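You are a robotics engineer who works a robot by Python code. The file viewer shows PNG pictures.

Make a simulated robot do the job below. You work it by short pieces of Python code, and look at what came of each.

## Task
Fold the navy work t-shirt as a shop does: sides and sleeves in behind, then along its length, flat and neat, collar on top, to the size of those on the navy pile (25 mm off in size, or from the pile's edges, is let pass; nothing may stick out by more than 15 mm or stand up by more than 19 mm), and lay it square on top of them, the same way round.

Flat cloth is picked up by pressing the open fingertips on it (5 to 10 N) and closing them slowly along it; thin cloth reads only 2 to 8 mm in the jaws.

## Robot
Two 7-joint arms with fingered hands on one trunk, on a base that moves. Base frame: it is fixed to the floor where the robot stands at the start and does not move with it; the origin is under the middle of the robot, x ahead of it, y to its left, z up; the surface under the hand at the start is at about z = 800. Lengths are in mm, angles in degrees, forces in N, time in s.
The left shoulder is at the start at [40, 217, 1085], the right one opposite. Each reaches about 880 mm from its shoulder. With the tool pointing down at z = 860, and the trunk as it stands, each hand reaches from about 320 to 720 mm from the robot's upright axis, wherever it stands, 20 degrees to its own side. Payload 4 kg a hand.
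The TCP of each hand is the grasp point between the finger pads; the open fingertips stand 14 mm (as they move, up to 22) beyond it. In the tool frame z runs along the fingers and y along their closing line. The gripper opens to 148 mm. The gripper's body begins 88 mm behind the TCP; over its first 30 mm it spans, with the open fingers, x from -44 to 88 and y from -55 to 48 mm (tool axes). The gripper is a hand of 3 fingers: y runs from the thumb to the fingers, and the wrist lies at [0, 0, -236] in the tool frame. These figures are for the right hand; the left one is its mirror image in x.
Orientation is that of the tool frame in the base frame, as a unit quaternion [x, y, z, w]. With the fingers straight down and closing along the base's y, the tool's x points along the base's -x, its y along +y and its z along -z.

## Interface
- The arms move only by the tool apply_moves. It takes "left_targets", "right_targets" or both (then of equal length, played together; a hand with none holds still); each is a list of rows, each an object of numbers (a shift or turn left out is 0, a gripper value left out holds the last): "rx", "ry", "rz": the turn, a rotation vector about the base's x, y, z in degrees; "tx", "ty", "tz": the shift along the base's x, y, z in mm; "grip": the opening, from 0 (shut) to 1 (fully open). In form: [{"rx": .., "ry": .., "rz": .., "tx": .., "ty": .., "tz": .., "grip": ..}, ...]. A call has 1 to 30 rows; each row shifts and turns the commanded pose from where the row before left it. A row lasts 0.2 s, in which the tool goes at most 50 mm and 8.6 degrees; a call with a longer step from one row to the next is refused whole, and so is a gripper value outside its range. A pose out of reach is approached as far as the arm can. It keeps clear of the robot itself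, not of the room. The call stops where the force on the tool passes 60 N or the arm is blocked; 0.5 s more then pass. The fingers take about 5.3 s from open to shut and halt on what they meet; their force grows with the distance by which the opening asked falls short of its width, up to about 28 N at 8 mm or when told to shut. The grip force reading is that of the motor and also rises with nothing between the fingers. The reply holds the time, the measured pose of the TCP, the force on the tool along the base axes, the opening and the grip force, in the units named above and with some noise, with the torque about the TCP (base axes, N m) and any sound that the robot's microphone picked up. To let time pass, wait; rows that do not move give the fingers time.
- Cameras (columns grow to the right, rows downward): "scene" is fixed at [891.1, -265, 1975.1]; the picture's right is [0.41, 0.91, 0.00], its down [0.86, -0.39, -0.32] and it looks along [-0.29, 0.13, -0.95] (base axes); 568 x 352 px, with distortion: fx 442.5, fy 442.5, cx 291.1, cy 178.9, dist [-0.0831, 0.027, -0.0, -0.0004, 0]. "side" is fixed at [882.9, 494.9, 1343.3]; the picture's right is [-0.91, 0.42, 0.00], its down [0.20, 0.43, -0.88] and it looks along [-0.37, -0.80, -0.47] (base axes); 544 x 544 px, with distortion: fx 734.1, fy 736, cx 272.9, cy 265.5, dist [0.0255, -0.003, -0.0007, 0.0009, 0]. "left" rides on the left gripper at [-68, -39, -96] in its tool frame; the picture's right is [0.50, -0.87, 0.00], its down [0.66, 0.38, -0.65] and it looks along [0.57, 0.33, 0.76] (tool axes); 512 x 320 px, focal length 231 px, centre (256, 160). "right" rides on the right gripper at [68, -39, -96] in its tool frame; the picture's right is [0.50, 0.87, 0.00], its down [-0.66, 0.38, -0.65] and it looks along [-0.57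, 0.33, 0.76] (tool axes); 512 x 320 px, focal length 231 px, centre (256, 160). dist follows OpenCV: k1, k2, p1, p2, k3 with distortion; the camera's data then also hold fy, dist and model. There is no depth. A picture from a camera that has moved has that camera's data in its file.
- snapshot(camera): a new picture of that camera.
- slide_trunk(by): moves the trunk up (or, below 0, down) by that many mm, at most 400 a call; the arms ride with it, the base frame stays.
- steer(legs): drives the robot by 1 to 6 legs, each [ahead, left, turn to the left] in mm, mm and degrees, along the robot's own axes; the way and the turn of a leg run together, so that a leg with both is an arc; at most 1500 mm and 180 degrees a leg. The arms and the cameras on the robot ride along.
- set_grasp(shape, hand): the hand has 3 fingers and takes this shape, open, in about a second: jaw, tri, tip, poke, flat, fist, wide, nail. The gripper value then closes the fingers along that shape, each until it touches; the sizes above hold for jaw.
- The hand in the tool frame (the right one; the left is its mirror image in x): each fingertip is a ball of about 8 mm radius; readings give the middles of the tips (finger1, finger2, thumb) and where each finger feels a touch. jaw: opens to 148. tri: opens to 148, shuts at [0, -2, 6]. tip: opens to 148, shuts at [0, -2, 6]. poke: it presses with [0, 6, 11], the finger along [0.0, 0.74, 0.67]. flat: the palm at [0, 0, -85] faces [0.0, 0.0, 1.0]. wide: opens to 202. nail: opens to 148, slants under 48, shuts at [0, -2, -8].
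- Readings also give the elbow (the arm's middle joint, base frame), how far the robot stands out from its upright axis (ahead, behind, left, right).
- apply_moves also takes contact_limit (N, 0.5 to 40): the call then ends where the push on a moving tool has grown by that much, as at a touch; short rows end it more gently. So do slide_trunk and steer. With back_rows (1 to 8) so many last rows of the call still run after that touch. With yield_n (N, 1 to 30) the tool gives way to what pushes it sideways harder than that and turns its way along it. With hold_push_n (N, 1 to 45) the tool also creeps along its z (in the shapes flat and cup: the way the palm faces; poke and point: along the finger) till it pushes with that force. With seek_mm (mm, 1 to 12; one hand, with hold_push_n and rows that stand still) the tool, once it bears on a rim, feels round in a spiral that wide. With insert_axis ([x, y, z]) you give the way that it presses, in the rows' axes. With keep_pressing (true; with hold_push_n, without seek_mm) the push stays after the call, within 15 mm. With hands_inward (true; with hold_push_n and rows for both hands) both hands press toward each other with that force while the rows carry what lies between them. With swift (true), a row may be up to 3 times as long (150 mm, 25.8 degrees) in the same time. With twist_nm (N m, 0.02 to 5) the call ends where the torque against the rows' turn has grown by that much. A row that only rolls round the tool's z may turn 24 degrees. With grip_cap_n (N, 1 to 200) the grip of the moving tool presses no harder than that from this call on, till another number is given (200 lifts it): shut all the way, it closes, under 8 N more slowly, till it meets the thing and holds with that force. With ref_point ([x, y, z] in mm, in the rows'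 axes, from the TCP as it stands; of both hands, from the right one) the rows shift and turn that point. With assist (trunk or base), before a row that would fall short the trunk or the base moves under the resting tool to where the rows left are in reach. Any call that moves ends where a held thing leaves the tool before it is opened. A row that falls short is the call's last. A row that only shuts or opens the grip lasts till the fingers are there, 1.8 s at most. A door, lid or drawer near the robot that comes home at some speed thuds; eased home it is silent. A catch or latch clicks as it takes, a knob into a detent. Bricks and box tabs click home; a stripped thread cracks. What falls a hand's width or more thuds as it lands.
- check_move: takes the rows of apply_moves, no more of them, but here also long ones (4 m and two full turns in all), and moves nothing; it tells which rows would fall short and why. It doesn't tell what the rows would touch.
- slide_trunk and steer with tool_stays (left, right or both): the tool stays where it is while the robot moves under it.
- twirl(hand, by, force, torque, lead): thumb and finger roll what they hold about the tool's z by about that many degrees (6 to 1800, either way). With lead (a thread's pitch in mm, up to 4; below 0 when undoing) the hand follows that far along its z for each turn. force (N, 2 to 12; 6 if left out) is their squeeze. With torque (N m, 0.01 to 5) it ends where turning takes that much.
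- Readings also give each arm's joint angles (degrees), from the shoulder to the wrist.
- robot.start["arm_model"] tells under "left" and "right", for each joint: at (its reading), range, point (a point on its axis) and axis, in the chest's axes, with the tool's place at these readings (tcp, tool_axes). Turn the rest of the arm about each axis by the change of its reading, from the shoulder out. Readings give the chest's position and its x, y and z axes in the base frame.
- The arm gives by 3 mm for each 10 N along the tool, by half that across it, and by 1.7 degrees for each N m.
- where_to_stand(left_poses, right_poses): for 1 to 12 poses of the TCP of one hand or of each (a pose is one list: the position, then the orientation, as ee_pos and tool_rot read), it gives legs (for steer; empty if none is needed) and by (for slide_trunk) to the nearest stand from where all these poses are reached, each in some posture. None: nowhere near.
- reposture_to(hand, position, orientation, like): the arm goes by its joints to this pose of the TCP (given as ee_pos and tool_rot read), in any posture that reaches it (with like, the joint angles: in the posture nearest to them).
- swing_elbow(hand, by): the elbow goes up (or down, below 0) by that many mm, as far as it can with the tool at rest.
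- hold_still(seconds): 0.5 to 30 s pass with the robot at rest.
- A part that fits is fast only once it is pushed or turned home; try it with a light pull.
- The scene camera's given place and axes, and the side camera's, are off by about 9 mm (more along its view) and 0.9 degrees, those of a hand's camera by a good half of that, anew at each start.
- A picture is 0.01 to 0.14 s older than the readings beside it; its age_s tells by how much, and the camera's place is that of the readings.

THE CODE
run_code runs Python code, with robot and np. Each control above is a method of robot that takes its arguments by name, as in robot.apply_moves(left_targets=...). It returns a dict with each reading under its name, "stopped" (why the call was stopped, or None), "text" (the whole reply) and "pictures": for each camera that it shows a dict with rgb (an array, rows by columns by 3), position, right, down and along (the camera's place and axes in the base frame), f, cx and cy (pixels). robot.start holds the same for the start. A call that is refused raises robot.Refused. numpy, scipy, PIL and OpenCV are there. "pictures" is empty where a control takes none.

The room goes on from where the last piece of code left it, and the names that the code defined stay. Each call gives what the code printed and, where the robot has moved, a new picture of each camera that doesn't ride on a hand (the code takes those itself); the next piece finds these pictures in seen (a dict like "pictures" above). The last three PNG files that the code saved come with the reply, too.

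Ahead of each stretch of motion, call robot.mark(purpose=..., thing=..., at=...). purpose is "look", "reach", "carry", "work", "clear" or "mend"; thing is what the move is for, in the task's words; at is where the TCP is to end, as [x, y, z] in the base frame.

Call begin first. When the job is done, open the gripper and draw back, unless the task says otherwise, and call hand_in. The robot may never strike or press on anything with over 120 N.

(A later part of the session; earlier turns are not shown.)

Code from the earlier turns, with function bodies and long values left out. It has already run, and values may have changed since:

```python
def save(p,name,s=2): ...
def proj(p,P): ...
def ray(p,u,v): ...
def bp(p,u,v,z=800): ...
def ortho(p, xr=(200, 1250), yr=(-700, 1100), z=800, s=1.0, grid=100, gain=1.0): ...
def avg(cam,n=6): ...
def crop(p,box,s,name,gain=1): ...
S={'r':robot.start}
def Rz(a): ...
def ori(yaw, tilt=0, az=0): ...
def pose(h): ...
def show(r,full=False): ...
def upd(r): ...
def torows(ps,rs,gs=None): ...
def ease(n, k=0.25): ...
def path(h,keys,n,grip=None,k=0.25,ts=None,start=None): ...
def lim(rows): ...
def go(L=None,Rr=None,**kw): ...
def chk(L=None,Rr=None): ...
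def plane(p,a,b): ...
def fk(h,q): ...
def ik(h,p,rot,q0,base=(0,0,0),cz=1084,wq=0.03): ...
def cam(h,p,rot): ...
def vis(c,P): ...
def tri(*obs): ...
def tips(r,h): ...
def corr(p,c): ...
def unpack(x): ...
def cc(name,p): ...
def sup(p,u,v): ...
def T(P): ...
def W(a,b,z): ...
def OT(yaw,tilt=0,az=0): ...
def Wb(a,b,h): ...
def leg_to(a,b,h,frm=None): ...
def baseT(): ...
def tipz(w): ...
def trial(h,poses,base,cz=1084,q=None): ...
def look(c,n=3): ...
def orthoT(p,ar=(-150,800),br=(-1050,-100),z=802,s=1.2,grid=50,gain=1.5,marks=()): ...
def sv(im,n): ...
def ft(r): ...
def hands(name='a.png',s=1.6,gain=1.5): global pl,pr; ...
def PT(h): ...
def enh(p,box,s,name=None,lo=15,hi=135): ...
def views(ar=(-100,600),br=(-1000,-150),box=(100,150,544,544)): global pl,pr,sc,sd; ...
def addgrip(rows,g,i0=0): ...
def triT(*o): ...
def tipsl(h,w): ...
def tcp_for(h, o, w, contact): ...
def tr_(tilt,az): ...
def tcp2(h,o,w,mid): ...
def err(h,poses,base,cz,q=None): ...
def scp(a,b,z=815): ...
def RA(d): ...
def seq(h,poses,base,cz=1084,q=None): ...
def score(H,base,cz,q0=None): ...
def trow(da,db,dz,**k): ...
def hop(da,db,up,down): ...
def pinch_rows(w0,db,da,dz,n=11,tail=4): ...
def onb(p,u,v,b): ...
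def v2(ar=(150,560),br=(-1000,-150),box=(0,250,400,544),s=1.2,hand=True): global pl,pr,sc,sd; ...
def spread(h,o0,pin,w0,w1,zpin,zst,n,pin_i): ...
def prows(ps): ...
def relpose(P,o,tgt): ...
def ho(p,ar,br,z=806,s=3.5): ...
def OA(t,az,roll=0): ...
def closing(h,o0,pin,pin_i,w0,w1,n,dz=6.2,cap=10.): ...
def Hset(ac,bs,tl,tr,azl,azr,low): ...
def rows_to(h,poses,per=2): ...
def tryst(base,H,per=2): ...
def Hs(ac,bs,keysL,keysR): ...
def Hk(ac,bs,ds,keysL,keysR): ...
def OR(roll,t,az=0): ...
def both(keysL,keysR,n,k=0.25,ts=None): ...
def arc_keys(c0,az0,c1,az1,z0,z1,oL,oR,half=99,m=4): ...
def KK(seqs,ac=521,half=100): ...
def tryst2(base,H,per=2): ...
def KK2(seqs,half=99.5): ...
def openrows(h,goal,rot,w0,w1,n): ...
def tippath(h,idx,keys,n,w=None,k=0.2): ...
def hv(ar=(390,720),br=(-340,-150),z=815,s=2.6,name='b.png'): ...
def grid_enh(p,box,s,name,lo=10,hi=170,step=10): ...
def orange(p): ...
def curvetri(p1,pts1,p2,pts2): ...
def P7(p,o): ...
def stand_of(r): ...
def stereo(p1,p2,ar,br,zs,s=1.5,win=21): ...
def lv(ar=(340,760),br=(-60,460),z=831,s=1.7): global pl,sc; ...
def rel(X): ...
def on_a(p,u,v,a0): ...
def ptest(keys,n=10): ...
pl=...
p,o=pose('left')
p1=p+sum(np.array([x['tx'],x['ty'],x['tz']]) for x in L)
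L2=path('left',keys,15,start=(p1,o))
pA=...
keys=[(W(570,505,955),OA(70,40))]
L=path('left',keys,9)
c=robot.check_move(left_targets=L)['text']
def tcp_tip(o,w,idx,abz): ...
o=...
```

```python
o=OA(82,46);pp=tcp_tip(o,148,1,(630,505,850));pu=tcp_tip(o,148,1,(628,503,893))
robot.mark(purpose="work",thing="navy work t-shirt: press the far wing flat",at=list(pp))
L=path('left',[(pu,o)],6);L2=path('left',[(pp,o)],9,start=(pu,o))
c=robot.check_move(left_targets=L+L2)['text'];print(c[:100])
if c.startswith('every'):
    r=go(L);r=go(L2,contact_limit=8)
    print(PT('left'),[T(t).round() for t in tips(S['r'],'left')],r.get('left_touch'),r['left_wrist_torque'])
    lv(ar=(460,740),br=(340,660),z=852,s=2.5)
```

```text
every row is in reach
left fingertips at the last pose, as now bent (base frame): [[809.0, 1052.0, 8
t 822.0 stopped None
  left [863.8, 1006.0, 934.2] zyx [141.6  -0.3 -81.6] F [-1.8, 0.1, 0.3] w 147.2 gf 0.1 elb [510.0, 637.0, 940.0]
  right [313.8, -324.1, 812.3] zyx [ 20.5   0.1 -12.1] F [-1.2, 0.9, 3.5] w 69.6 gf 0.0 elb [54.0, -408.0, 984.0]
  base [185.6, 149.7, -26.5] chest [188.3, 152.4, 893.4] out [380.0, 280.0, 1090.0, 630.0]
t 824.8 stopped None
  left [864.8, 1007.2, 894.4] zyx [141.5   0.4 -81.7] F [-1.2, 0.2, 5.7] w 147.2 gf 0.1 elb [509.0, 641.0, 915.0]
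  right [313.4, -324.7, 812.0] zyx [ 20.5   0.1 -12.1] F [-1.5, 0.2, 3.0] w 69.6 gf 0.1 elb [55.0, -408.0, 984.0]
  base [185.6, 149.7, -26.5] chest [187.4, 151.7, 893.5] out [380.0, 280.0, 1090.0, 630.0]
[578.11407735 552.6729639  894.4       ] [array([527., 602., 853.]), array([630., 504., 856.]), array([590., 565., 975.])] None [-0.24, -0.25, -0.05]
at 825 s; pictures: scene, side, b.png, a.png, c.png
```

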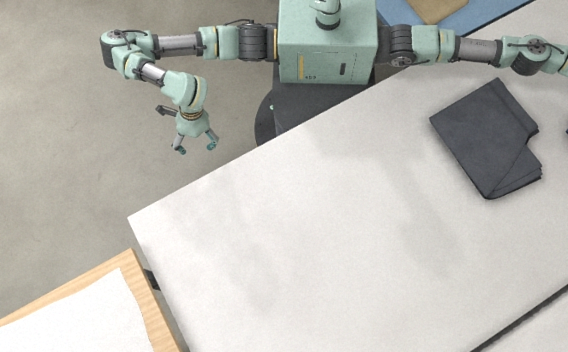

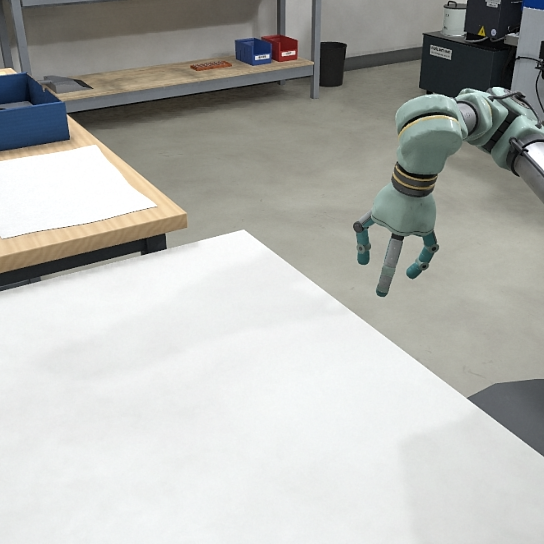

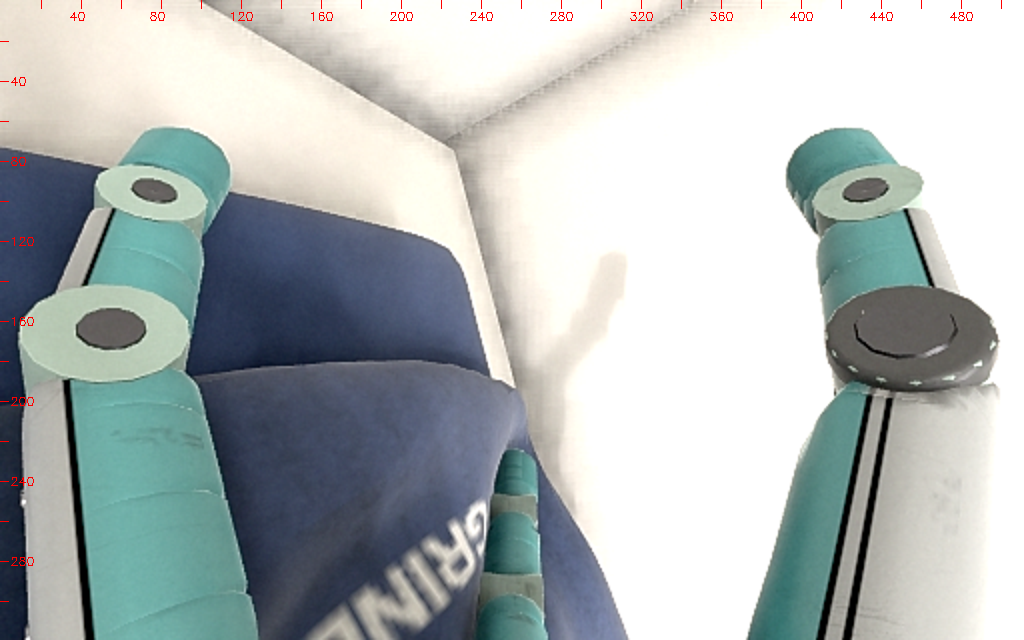

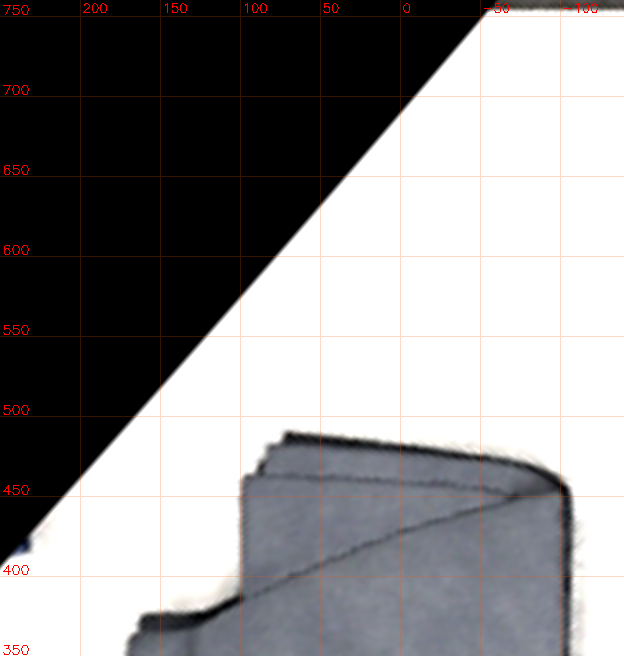

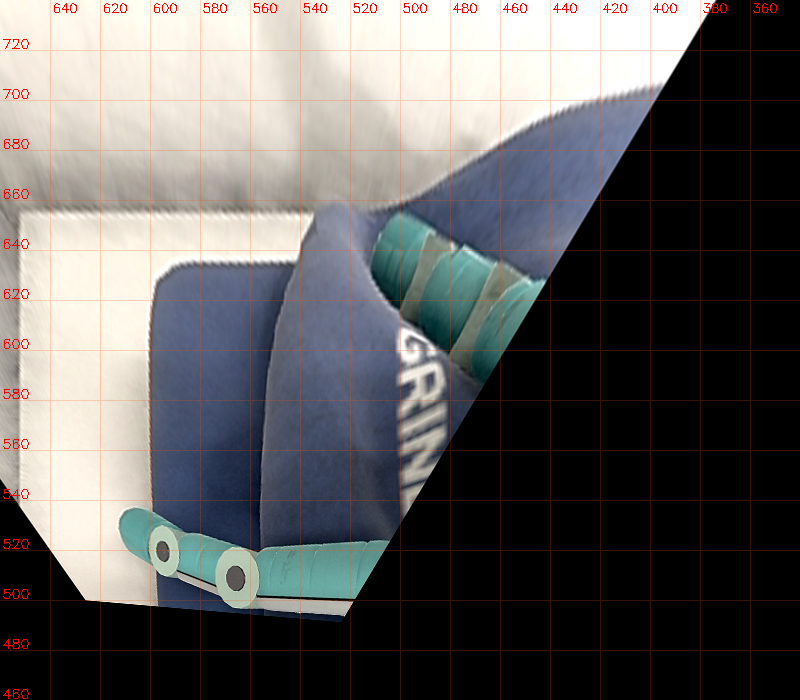

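```python
def pat(a,b,o,zup=895,zdn=851,idx=1,lim=8,see=False,w=148,via=None,thing="navy work t-shirt: press it flat"):
    p,o0=pose('left')
    pu=tcp_tip(o,w,idx,(a,b,zup));pp=tcp_tip(o,w,idx,(a,b,zdn))
    tz=(p+o0.apply(tipsl('left',w)[idx]))[2]
    keys=[]
    if tz<zup-15: keys.append((p+np.array([0,0,zup-8-tz])+0.08*np.r_[(pu-p)[:2],0],o0))
    keys.append((pu,o))
    d=np.linalg.norm(pu-p)+(zup-tz if tz<zup else 0)*0.5
    n=max(6,int(d/14)+3,int(np.degrees((o*o0.inv()).magnitude())/5)+2)
    L=path('left',keys,n);L2=path('left',[(pp,o)],8,start=(pu,o))
    c=robot.check_move(left_targets=(L+L2)[:30])['text']
    if not c.startswith('every'): print(c[:300]);return None
    robot.mark(purpose="work",thing=thing,at=list(pp))
    r=upd(robot.apply_moves(left_targets=L))
    pic=look('left',4) if see else None
    L2=path('left',[(pp,o)],8)
    r=upd(robot.apply_moves(left_targets=L2,contact_limit=lim))
    print('pat',(a,b),'t',r['time_s'],'F',r['left_contact_force'],[T(t).round() for t in tips(S['r'],'left')][:2],r['stopped'] and 'touch')
    return pic if see else True
pD=pat(638,440,OA(80,42),zup=905,see=True)
grid_enh(pD,(0,0,512,320),2,'a.png',hi=170,step=20)
sv(ho(pD,(460,740),(300,620),z=855,s=2.5),'c.png')
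pl=look('left',4);grid_enh(pl,(0,0,512,320),2,'b.png',hi=170,step=20)
print(T(pD['position']))
```

```text
pat (638, 440) t 830.5 F [0.3, 0.2, 4.9] [array([542., 545., 853.]), array([638., 441., 857.])] None
[481.19247674 489.31987154 999.41263186]
at 830 s; pictures: scene, side, a.png, c.png, b.png
```

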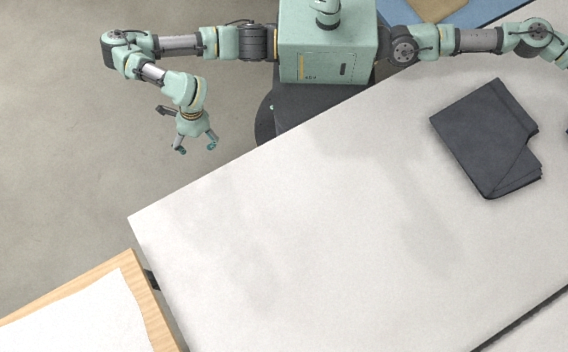

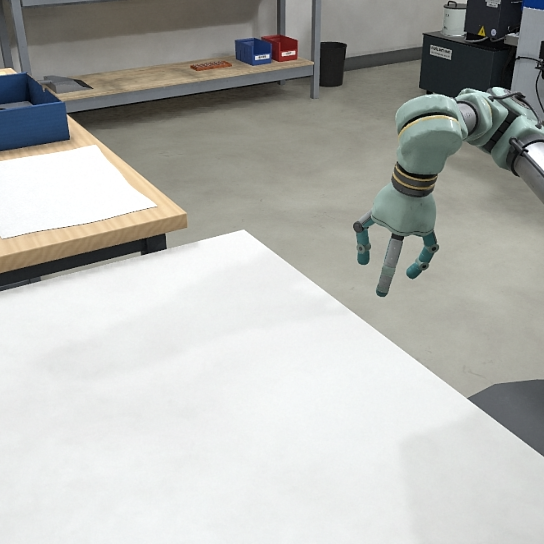

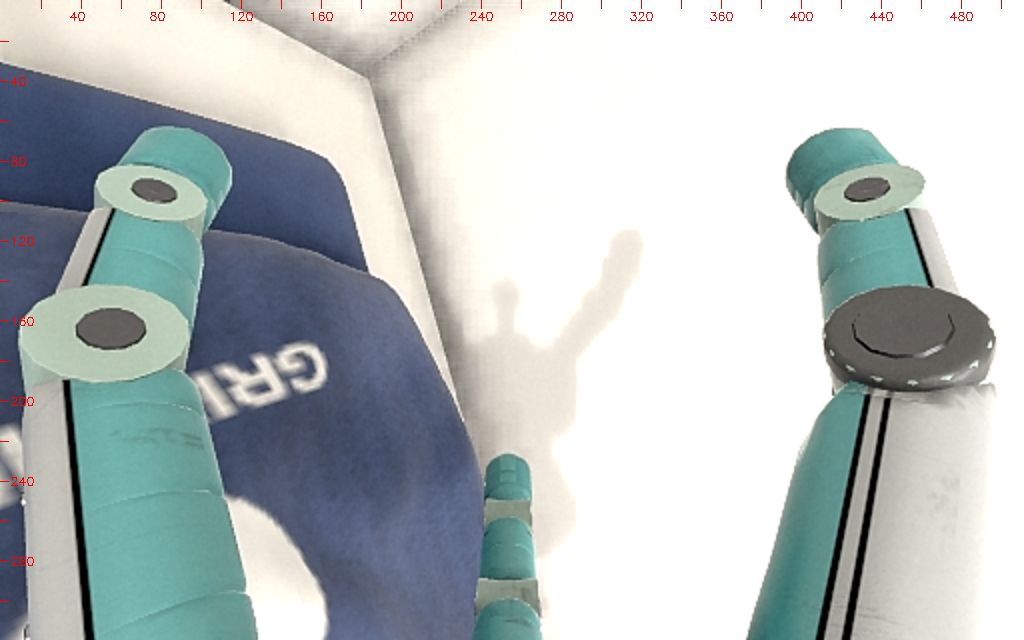

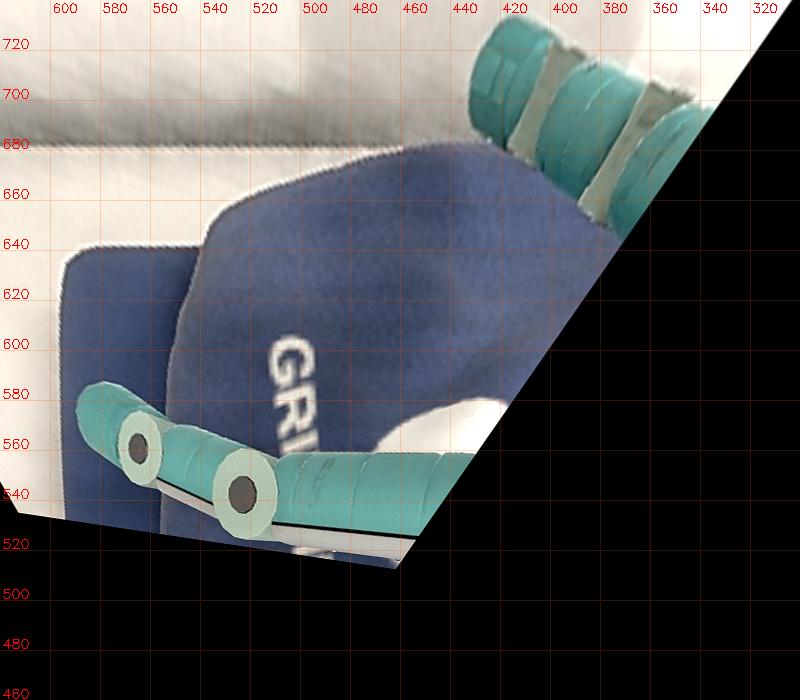

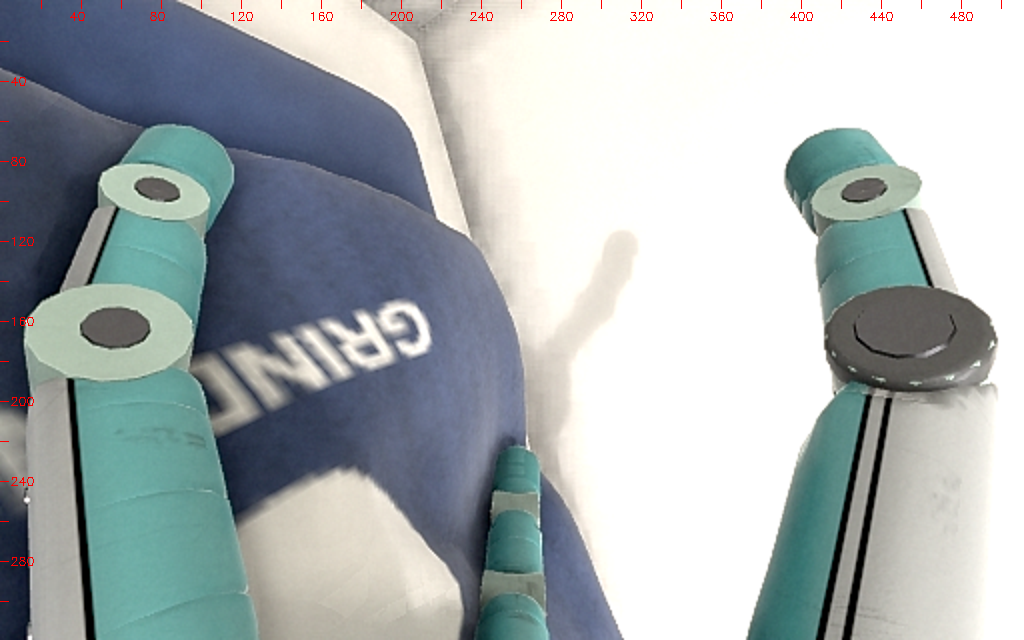

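```python
p,o=pose('left')
keys=[(p+np.array([-3,-4,45.]),o),(W(520,345,975),OA(44,52))]
L=path('left',keys,16)
c=robot.check_move(left_targets=L)['text'];print(c[:200])
if c.startswith('every'):
    robot.mark(purpose="reach",thing="navy work t-shirt: chest, to draw the collar half over the hem",at=list(keys[-1][0]))
    r=go(L)
    lv(ar=(360,740),br=(140,600),z=850,s=2)
    pA=pl;print(T(pA['position']))
```

```text
every row is in reach
left fingertips at the last pose, as now bent (base frame): [[754.0, 812.0, 940.0], [874.0, 739.0, 942.0], [862.0, 848.0, 1025.0]]
t 834.4 stopped None
  left [827.8, 795.0, 972.5] zyx [147.3  -0.2 -43.8] F [3.0, -1.4, -0.2] w 147.5 gf 0.1 elb [470.0, 600.0, 1087.0]
  right [313.7, -324.3, 812.3] zyx [ 20.5   0.1 -12.1] F [-1.7, 0.2, 2.7] w 69.6 gf 0.1 elb [55.0, -408.0, 983.0]
  base [185.6, 149.7, -26.5] chest [188.2, 152.0, 892.9] out [380.0, 280.0, 940.0, 630.0]
[ 443.8174129   360.9209092  1068.30001234]
at 834 s; pictures: scene, side, b.png, a.png, c.png
```

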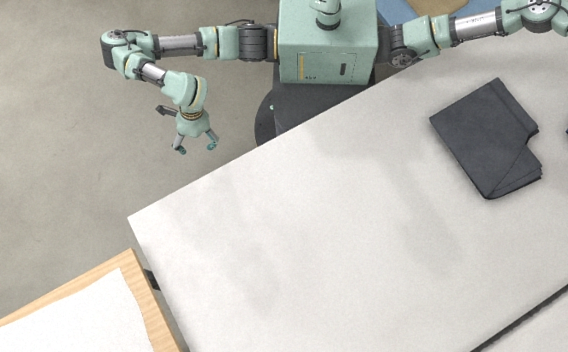

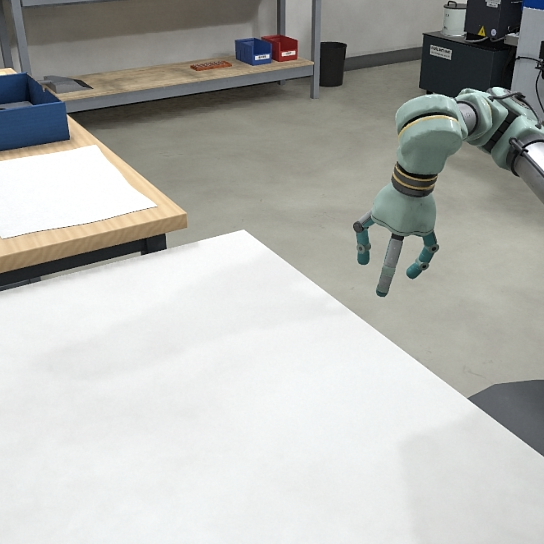

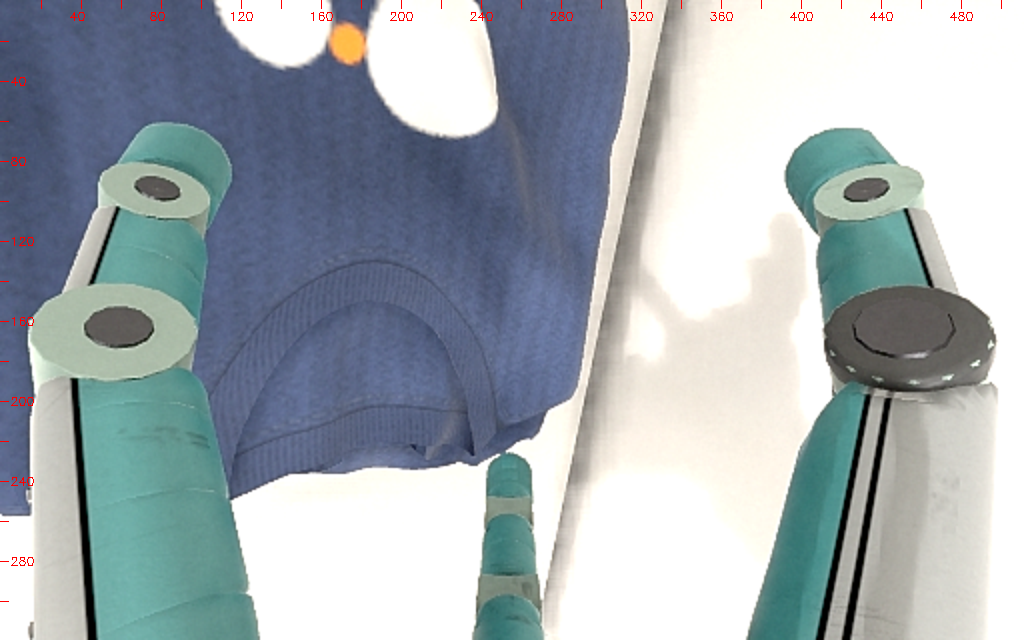

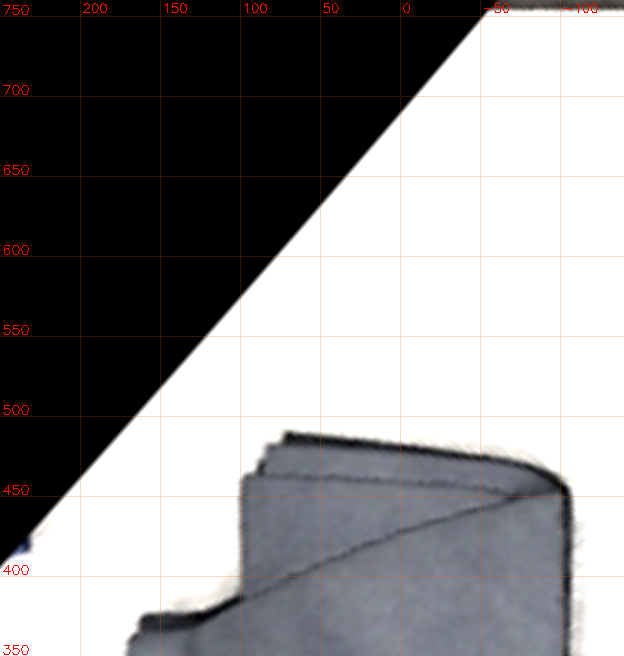

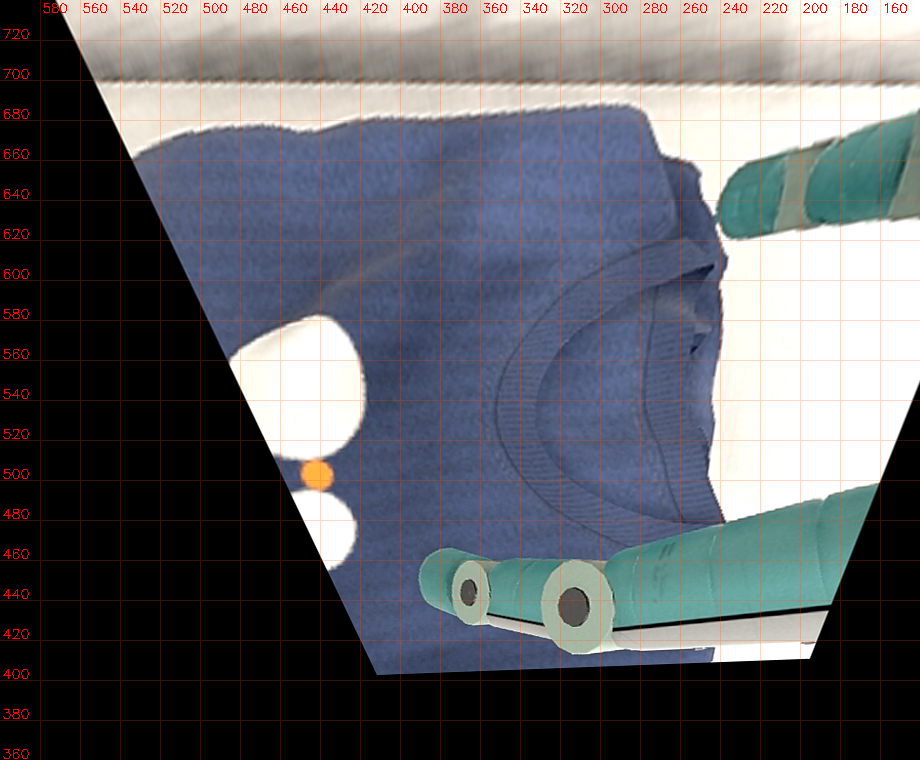

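```python
pRear=pA
o=OA(52,90)
pp=tcp2('left',o,148,W(540,332,845));pu=pp+np.array([0,0,48.])
L=path('left',[(pu,o)],10);L2=path('left',[(pp,o)],9,start=(pu,o));L3=path('left',[(pp+W(3,-68,0)-W(0,0,0),o)],8,start=(pp,o))
c=robot.check_move(left_targets=L+L2+L3)['text'];print(c[:200],T(pp))
if c.startswith('every'):
    robot.mark(purpose="reach",thing="navy work t-shirt: chest, to draw the collar half over the hem",at=list(pp))
    r=go(L)
    pB=look('left',4);print(T(pB['position']))
    grid_enh(pB,(0,0,512,320),2,'a.png',hi=170,step=20)
    r=go(path('left',[(pp,o)],9),contact_limit=5)
    print(PT('left'),[T(t).round() for t in tips(S['r'],'left')],r.get('left_touch'),r['left_wrist_torque'])
    pl=look('left',4);grid_enh(pl,(0,0,512,320),2,'b.png',hi=170,step=20)
    sv(ho(pB,(400,740),(200,620),z=855,s=2),'c.png')
```

```text
every row is in reach
left fingertips at the last pose, as now bent (base frame): [[787.0, 710.0, 854.0], [929.0, 723.0, 854.0], [851.0, 792.0, 951.0]] [540.         352.51405597 889.00240975]
t 837.0 stopped None
  left [846.8, 804.4, 937.6] zyx [-1.747e+02  1.000e-01 -5.190e+01] F [2.5, -2.8, -0.7] w 147.5 gf 0.0 elb [624.0, 495.0, 1005.0]
  right [313.6, -324.2, 812.4] zyx [ 20.5   0.1 -12.1] F [-1.7, 0.1, 3.5] w 69.6 gf 0.1 elb [54.0, -407.0, 982.0]
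  base [185.6, 149.7, -26.5] chest [188.7, 151.7, 890.1] out [460.0, 280.0, 940.0, 630.0]
[ 469.81072848  304.36168522 1027.09699567]
t 839.8 stopped None
  left [846.3, 803.3, 891.1] zyx [-174.3   -0.   -52. ] F [0.4, 0.3, 4.2] w 146.5 gf 0.0 elb [602.0, 518.0, 1027.0]
  right [313.5, -324.8, 812.0] zyx [ 20.5   0.1 -12.1] F [-1.5, 0.1, 3.7] w 69.6 gf 0.0 elb [54.0, -408.0, 983.0]
  base [185.6, 149.7, -26.5] chest [188.4, 151.2, 892.9] out [460.0, 280.0, 940.0, 630.0]
[539.90136355 351.53309091 891.1       ] [array([469., 331., 856.]), array([611., 332., 857.]), array([540., 407., 952.])] None [-0.13, 0.08, 0.0]
at 840 s; pictures: scene, side, a.png, b.png, c.png
```

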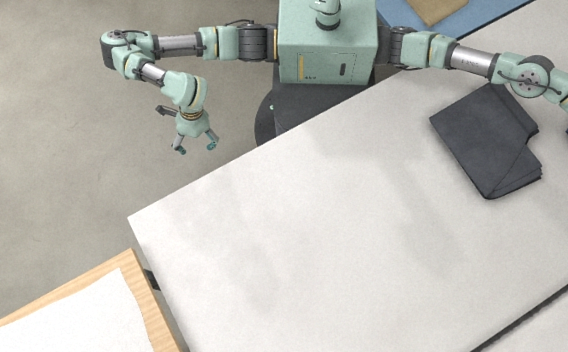

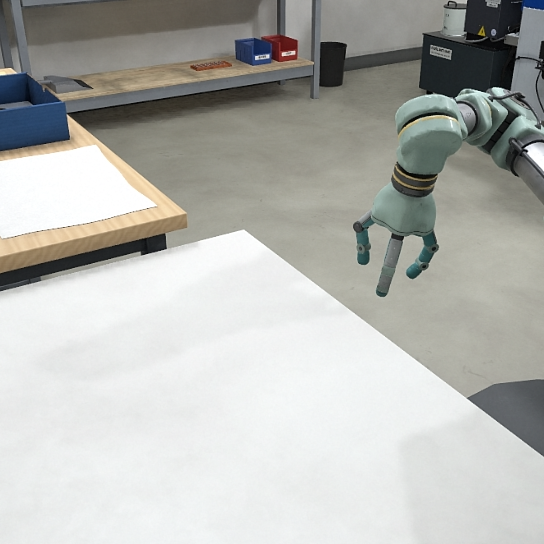

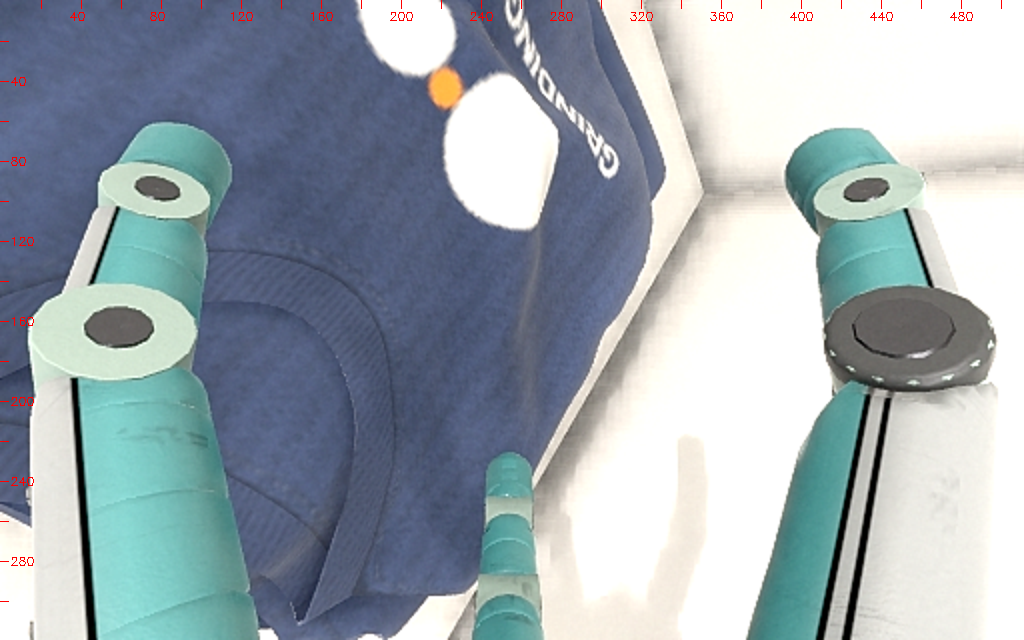

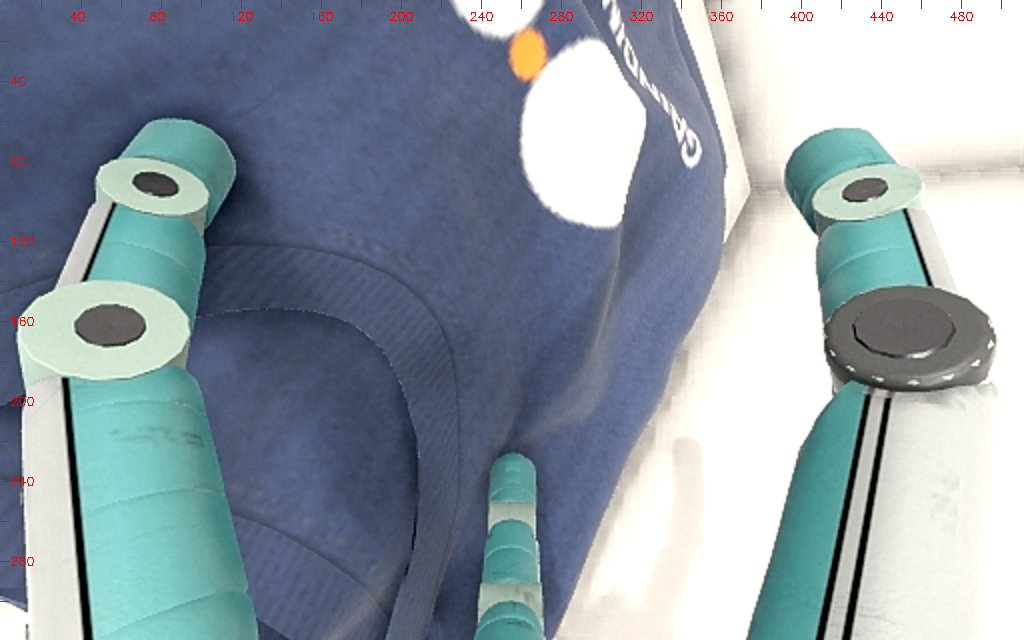

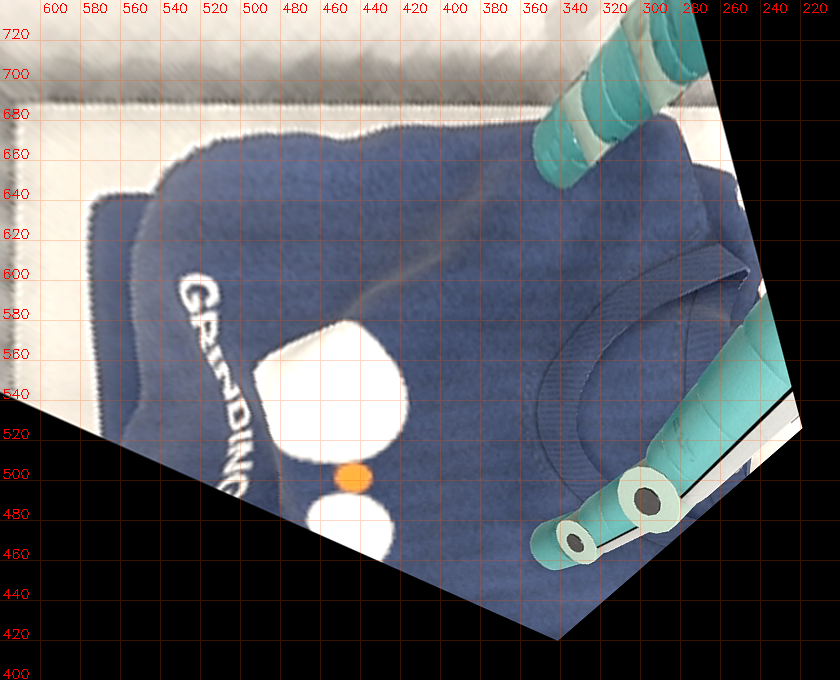

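```python
p0r=pl
robot.mark(purpose="work",thing="navy work t-shirt: draw the collar half back over the hem",at=list(pose('left')[0]+W(3,-66,0)-W(0,0,0)))
e=np.diff(ease(8,0.25))
r=go([trow(1.5*x,-35*x,0) for x in e])
print(PT('left'),[T(t).round() for t in tips(S['r'],'left')],r.get('left_touch'),r['left_wrist_torque'])
pl=look('left',4);grid_enh(pl,(0,0,512,320),2,'b.png',hi=170,step=20)
sv(np.vstack([ho(p0r,(440,720),(200,620),z=860,s=1.8),ho(pl,(440,720),(200,620),z=860,s=1.8)]),'c.png')
sc=look('scene',3)
q=dict(sc);q['rgb']=(np.clip((sc['rgb']-25.)/120,0,1)*255).astype(np.uint8);sv(orthoT(q,(350,560),(50,260),s=2.5,gain=1,z=812),'a.png')
```

```text
t 842.1 stopped None
  left [850.3, 771.0, 890.8] zyx [-174.4   -0.2  -52.3] F [-0.6, 3.7, 5.8] w 146.8 gf 0.0 elb [598.0, 509.1, 1046.0]
  right [313.4, -324.6, 812.1] zyx [ 20.5   0.1 -12.1] F [-0.9, 0.8, 3.0] w 69.6 gf 0.0 elb [54.0, -408.0, 983.0]
  base [185.6, 149.7, -26.5] chest [188.1, 151.6, 892.9] out [480.0, 280.0, 910.0, 630.0]
[540.74589864 318.99731429 890.8       ] [array([470., 298., 855.]), array([611., 298., 854.]), array([541., 374., 952.])] None [0.01, 0.14, -0.13]
at 843 s; pictures: scene, side, b.png, c.png, a.png
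```

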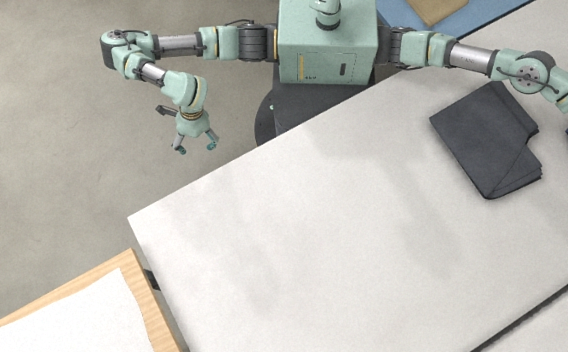

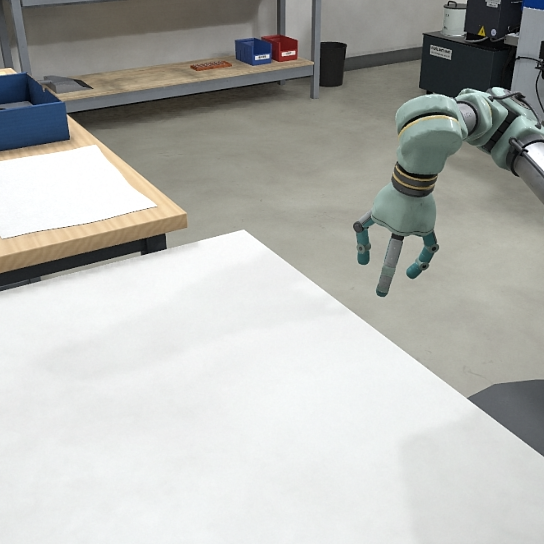

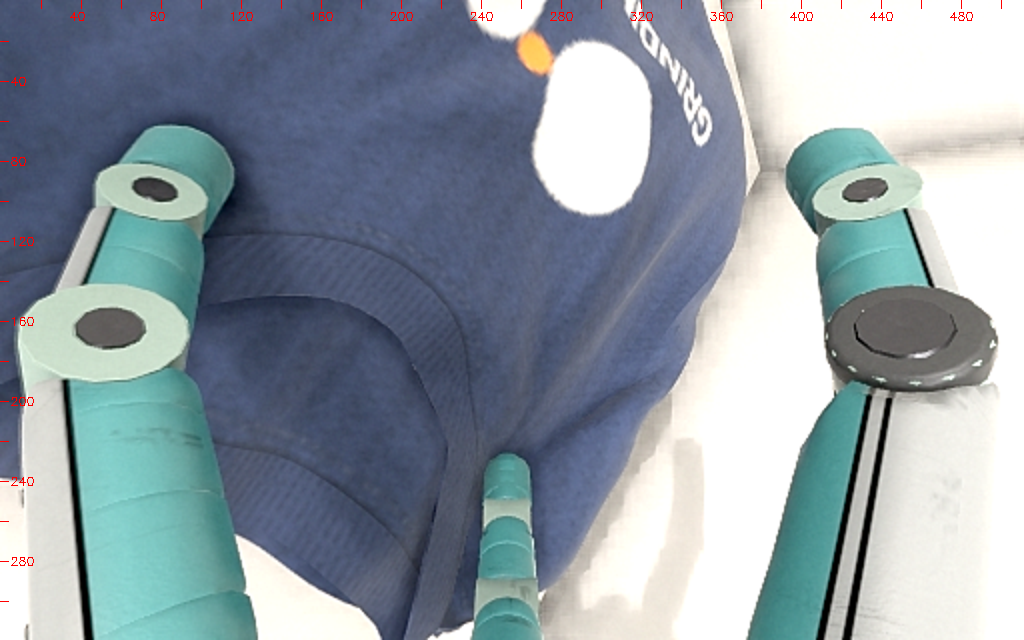

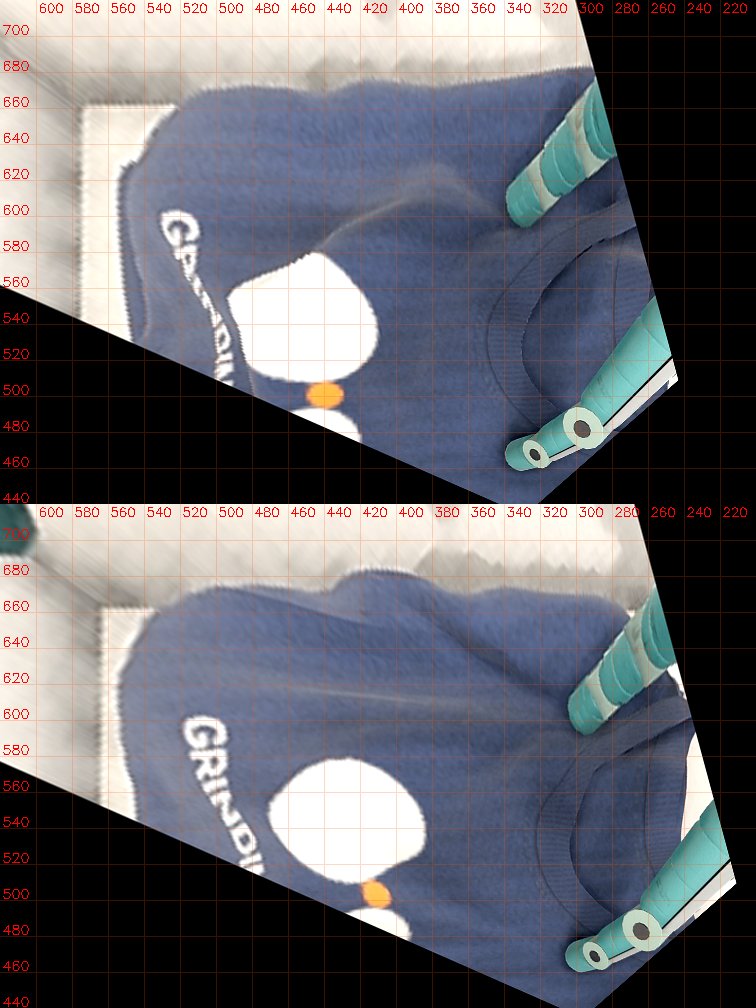

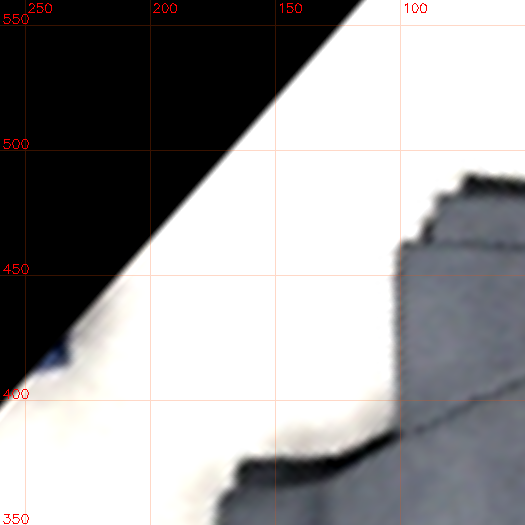

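```python
e=np.diff(ease(7,0.25))
r=go([trow(1.2*x,-28*x,0) for x in e])
print(PT('left'),[T(t).round() for t in tips(S['r'],'left')],r.get('left_touch'),r['left_wrist_torque'])
p1r=look('left',4);grid_enh(p1r,(0,0,512,320),2,'d.png',hi=170,step=20)
p,o=pose('left')
keys=[(p+np.array([0,0,40.]),o),(W(535,375,975),OA(48,56))]
L=path('left',keys,14)
c=robot.check_move(left_targets=L)['text'];print(c[:200])
if c.startswith('every'):
    robot.mark(purpose="reach",thing="navy work t-shirt: on to the fold",at=list(keys[-1][0]))
    r=go(L)
    lv(ar=(360,740),br=(140,600),z=855,s=2)
    pA=pl;print(T(pA['position']))
    grid_enh(p1r,(0,0,512,320),2,'a.png',hi=170,step=20)
```

```text
t 845.3 stopped None
  left [854.8, 741.9, 890.6] zyx [-174.4   -0.2  -52.2] F [0.2, 2.6, 3.7] w 146.8 gf 0.1 elb [599.0, 498.0, 1058.0]
  right [313.5, -324.5, 812.2] zyx [ 20.5   0.1 -12.1] F [-1.0, -0.1, 3.3] w 69.6 gf 0.1 elb [54.0, -408.0, 983.0]
  base [185.7, 149.7, -26.5] chest [188.3, 151.5, 892.9] out [500.0, 280.0, 890.0, 630.0]
[542.39881354 289.59786068 890.6       ] [array([471., 269., 854.]), array([614., 269., 855.]), array([543., 345., 952.])] None [0.06, 0.21, -0.05]
every row is in reach
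left fingertips at the last pose, as now bent (base frame): [[765.0, 838.0, 939.0], [891.0, 772.0, 939.0], [867.0, 878.0, 1030.0]]
t 848.8 stopped None
  left [839.6, 826.1, 973.5] zyx [151.9   0.  -48.1] F [0.2, 0.8, -0.3] w 147.5 gf 0.1 elb [492.0, 591.0, 1081.0]
  right [313.7, -324.2, 812.3] zyx [ 20.5   0.1 -12.1] F [-1.5, 0.1, 3.6] w 69.6 gf 0.1 elb [55.0, -407.9, 983.0]
  base [185.7, 149.7, -26.5] chest [188.2, 152.1, 893.1] out [380.0, 280.0, 960.0, 630.0]
[ 453.39717226  378.46489705 1066.30765555]
at 849 s; pictures: scene, side, b.png, c.png, a.png
```

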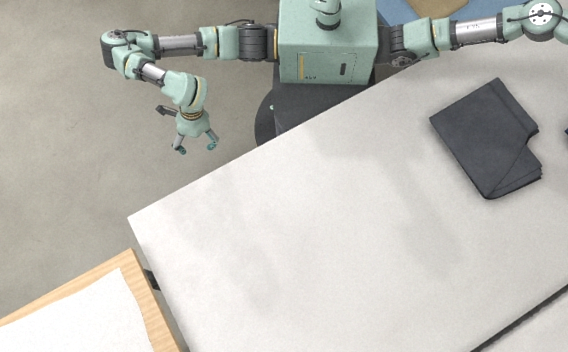

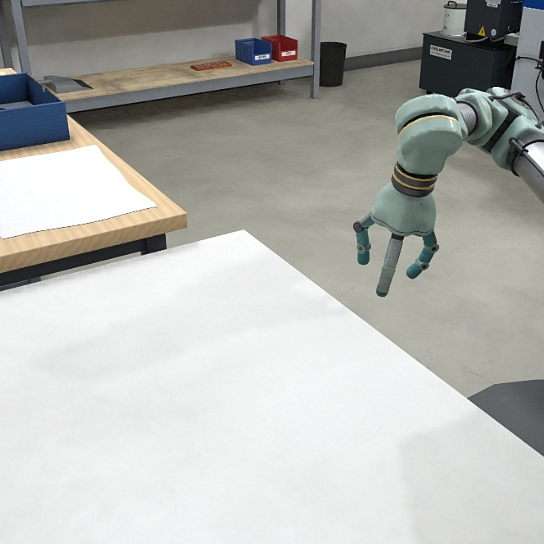

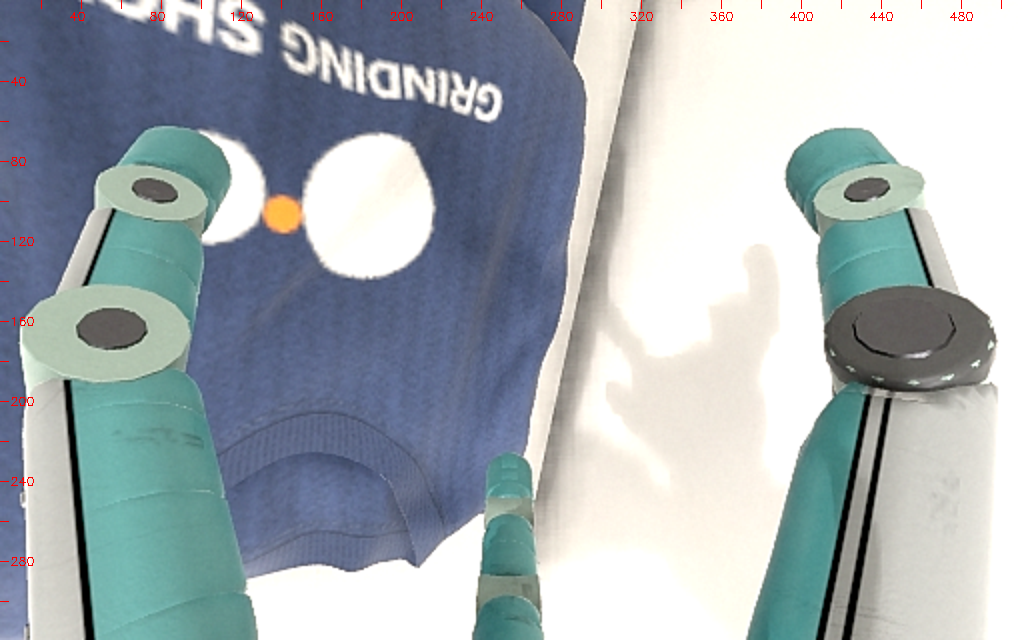

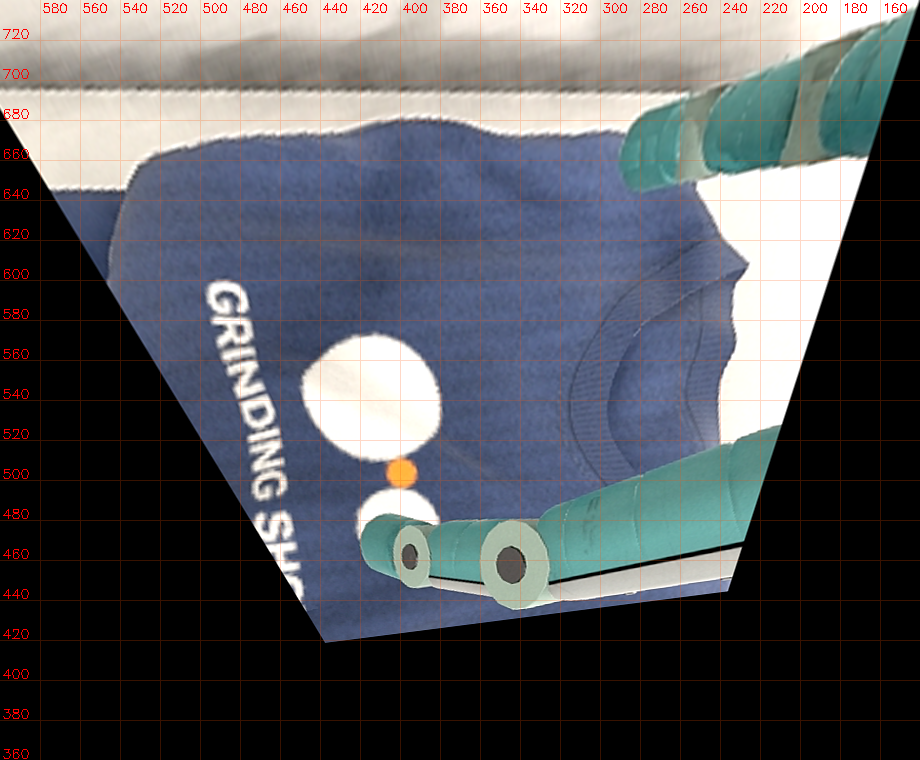

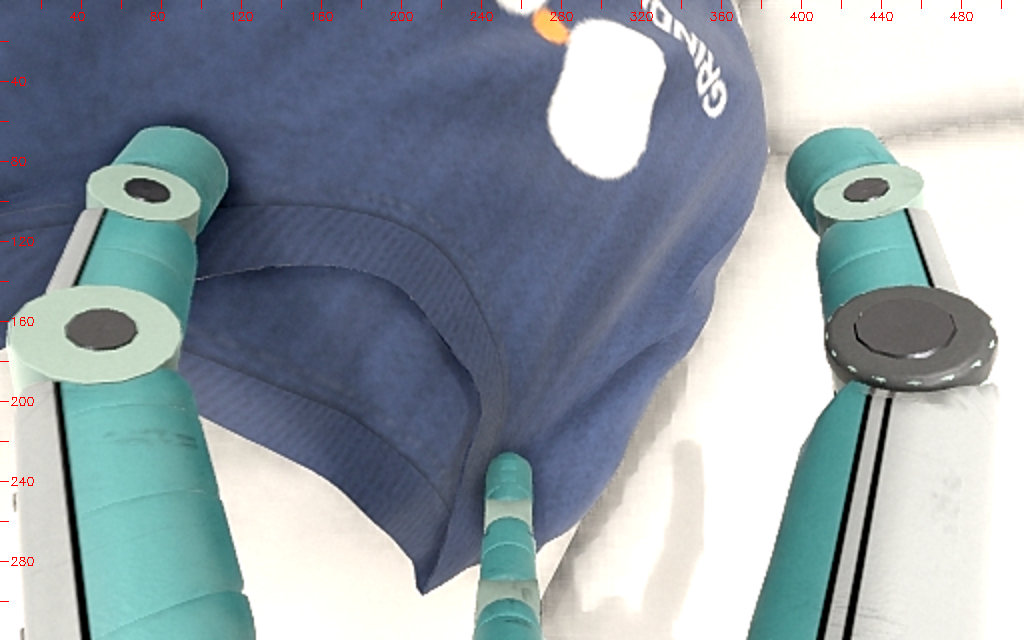

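```python
sc=look('scene',6)
q=dict(sc);q['rgb']=(np.clip((sc['rgb']-20.)/140,0,1)*255).astype(np.uint8);sv(orthoT(q,(370,520),(130,280),z=812,s=4,gain=1),'a.png')
print(T(pRear['position']))
for nm,o in [('G',[(pA,246,53),(pB,304,83)]),]:
    pass
grid_enh(pA,(100,200,300,320),5,'b.png',hi=130,step=10)
```

```text
[ 443.8174129   360.9209092  1068.30001234]
at 849 s; pictures: a.png, b.png
```

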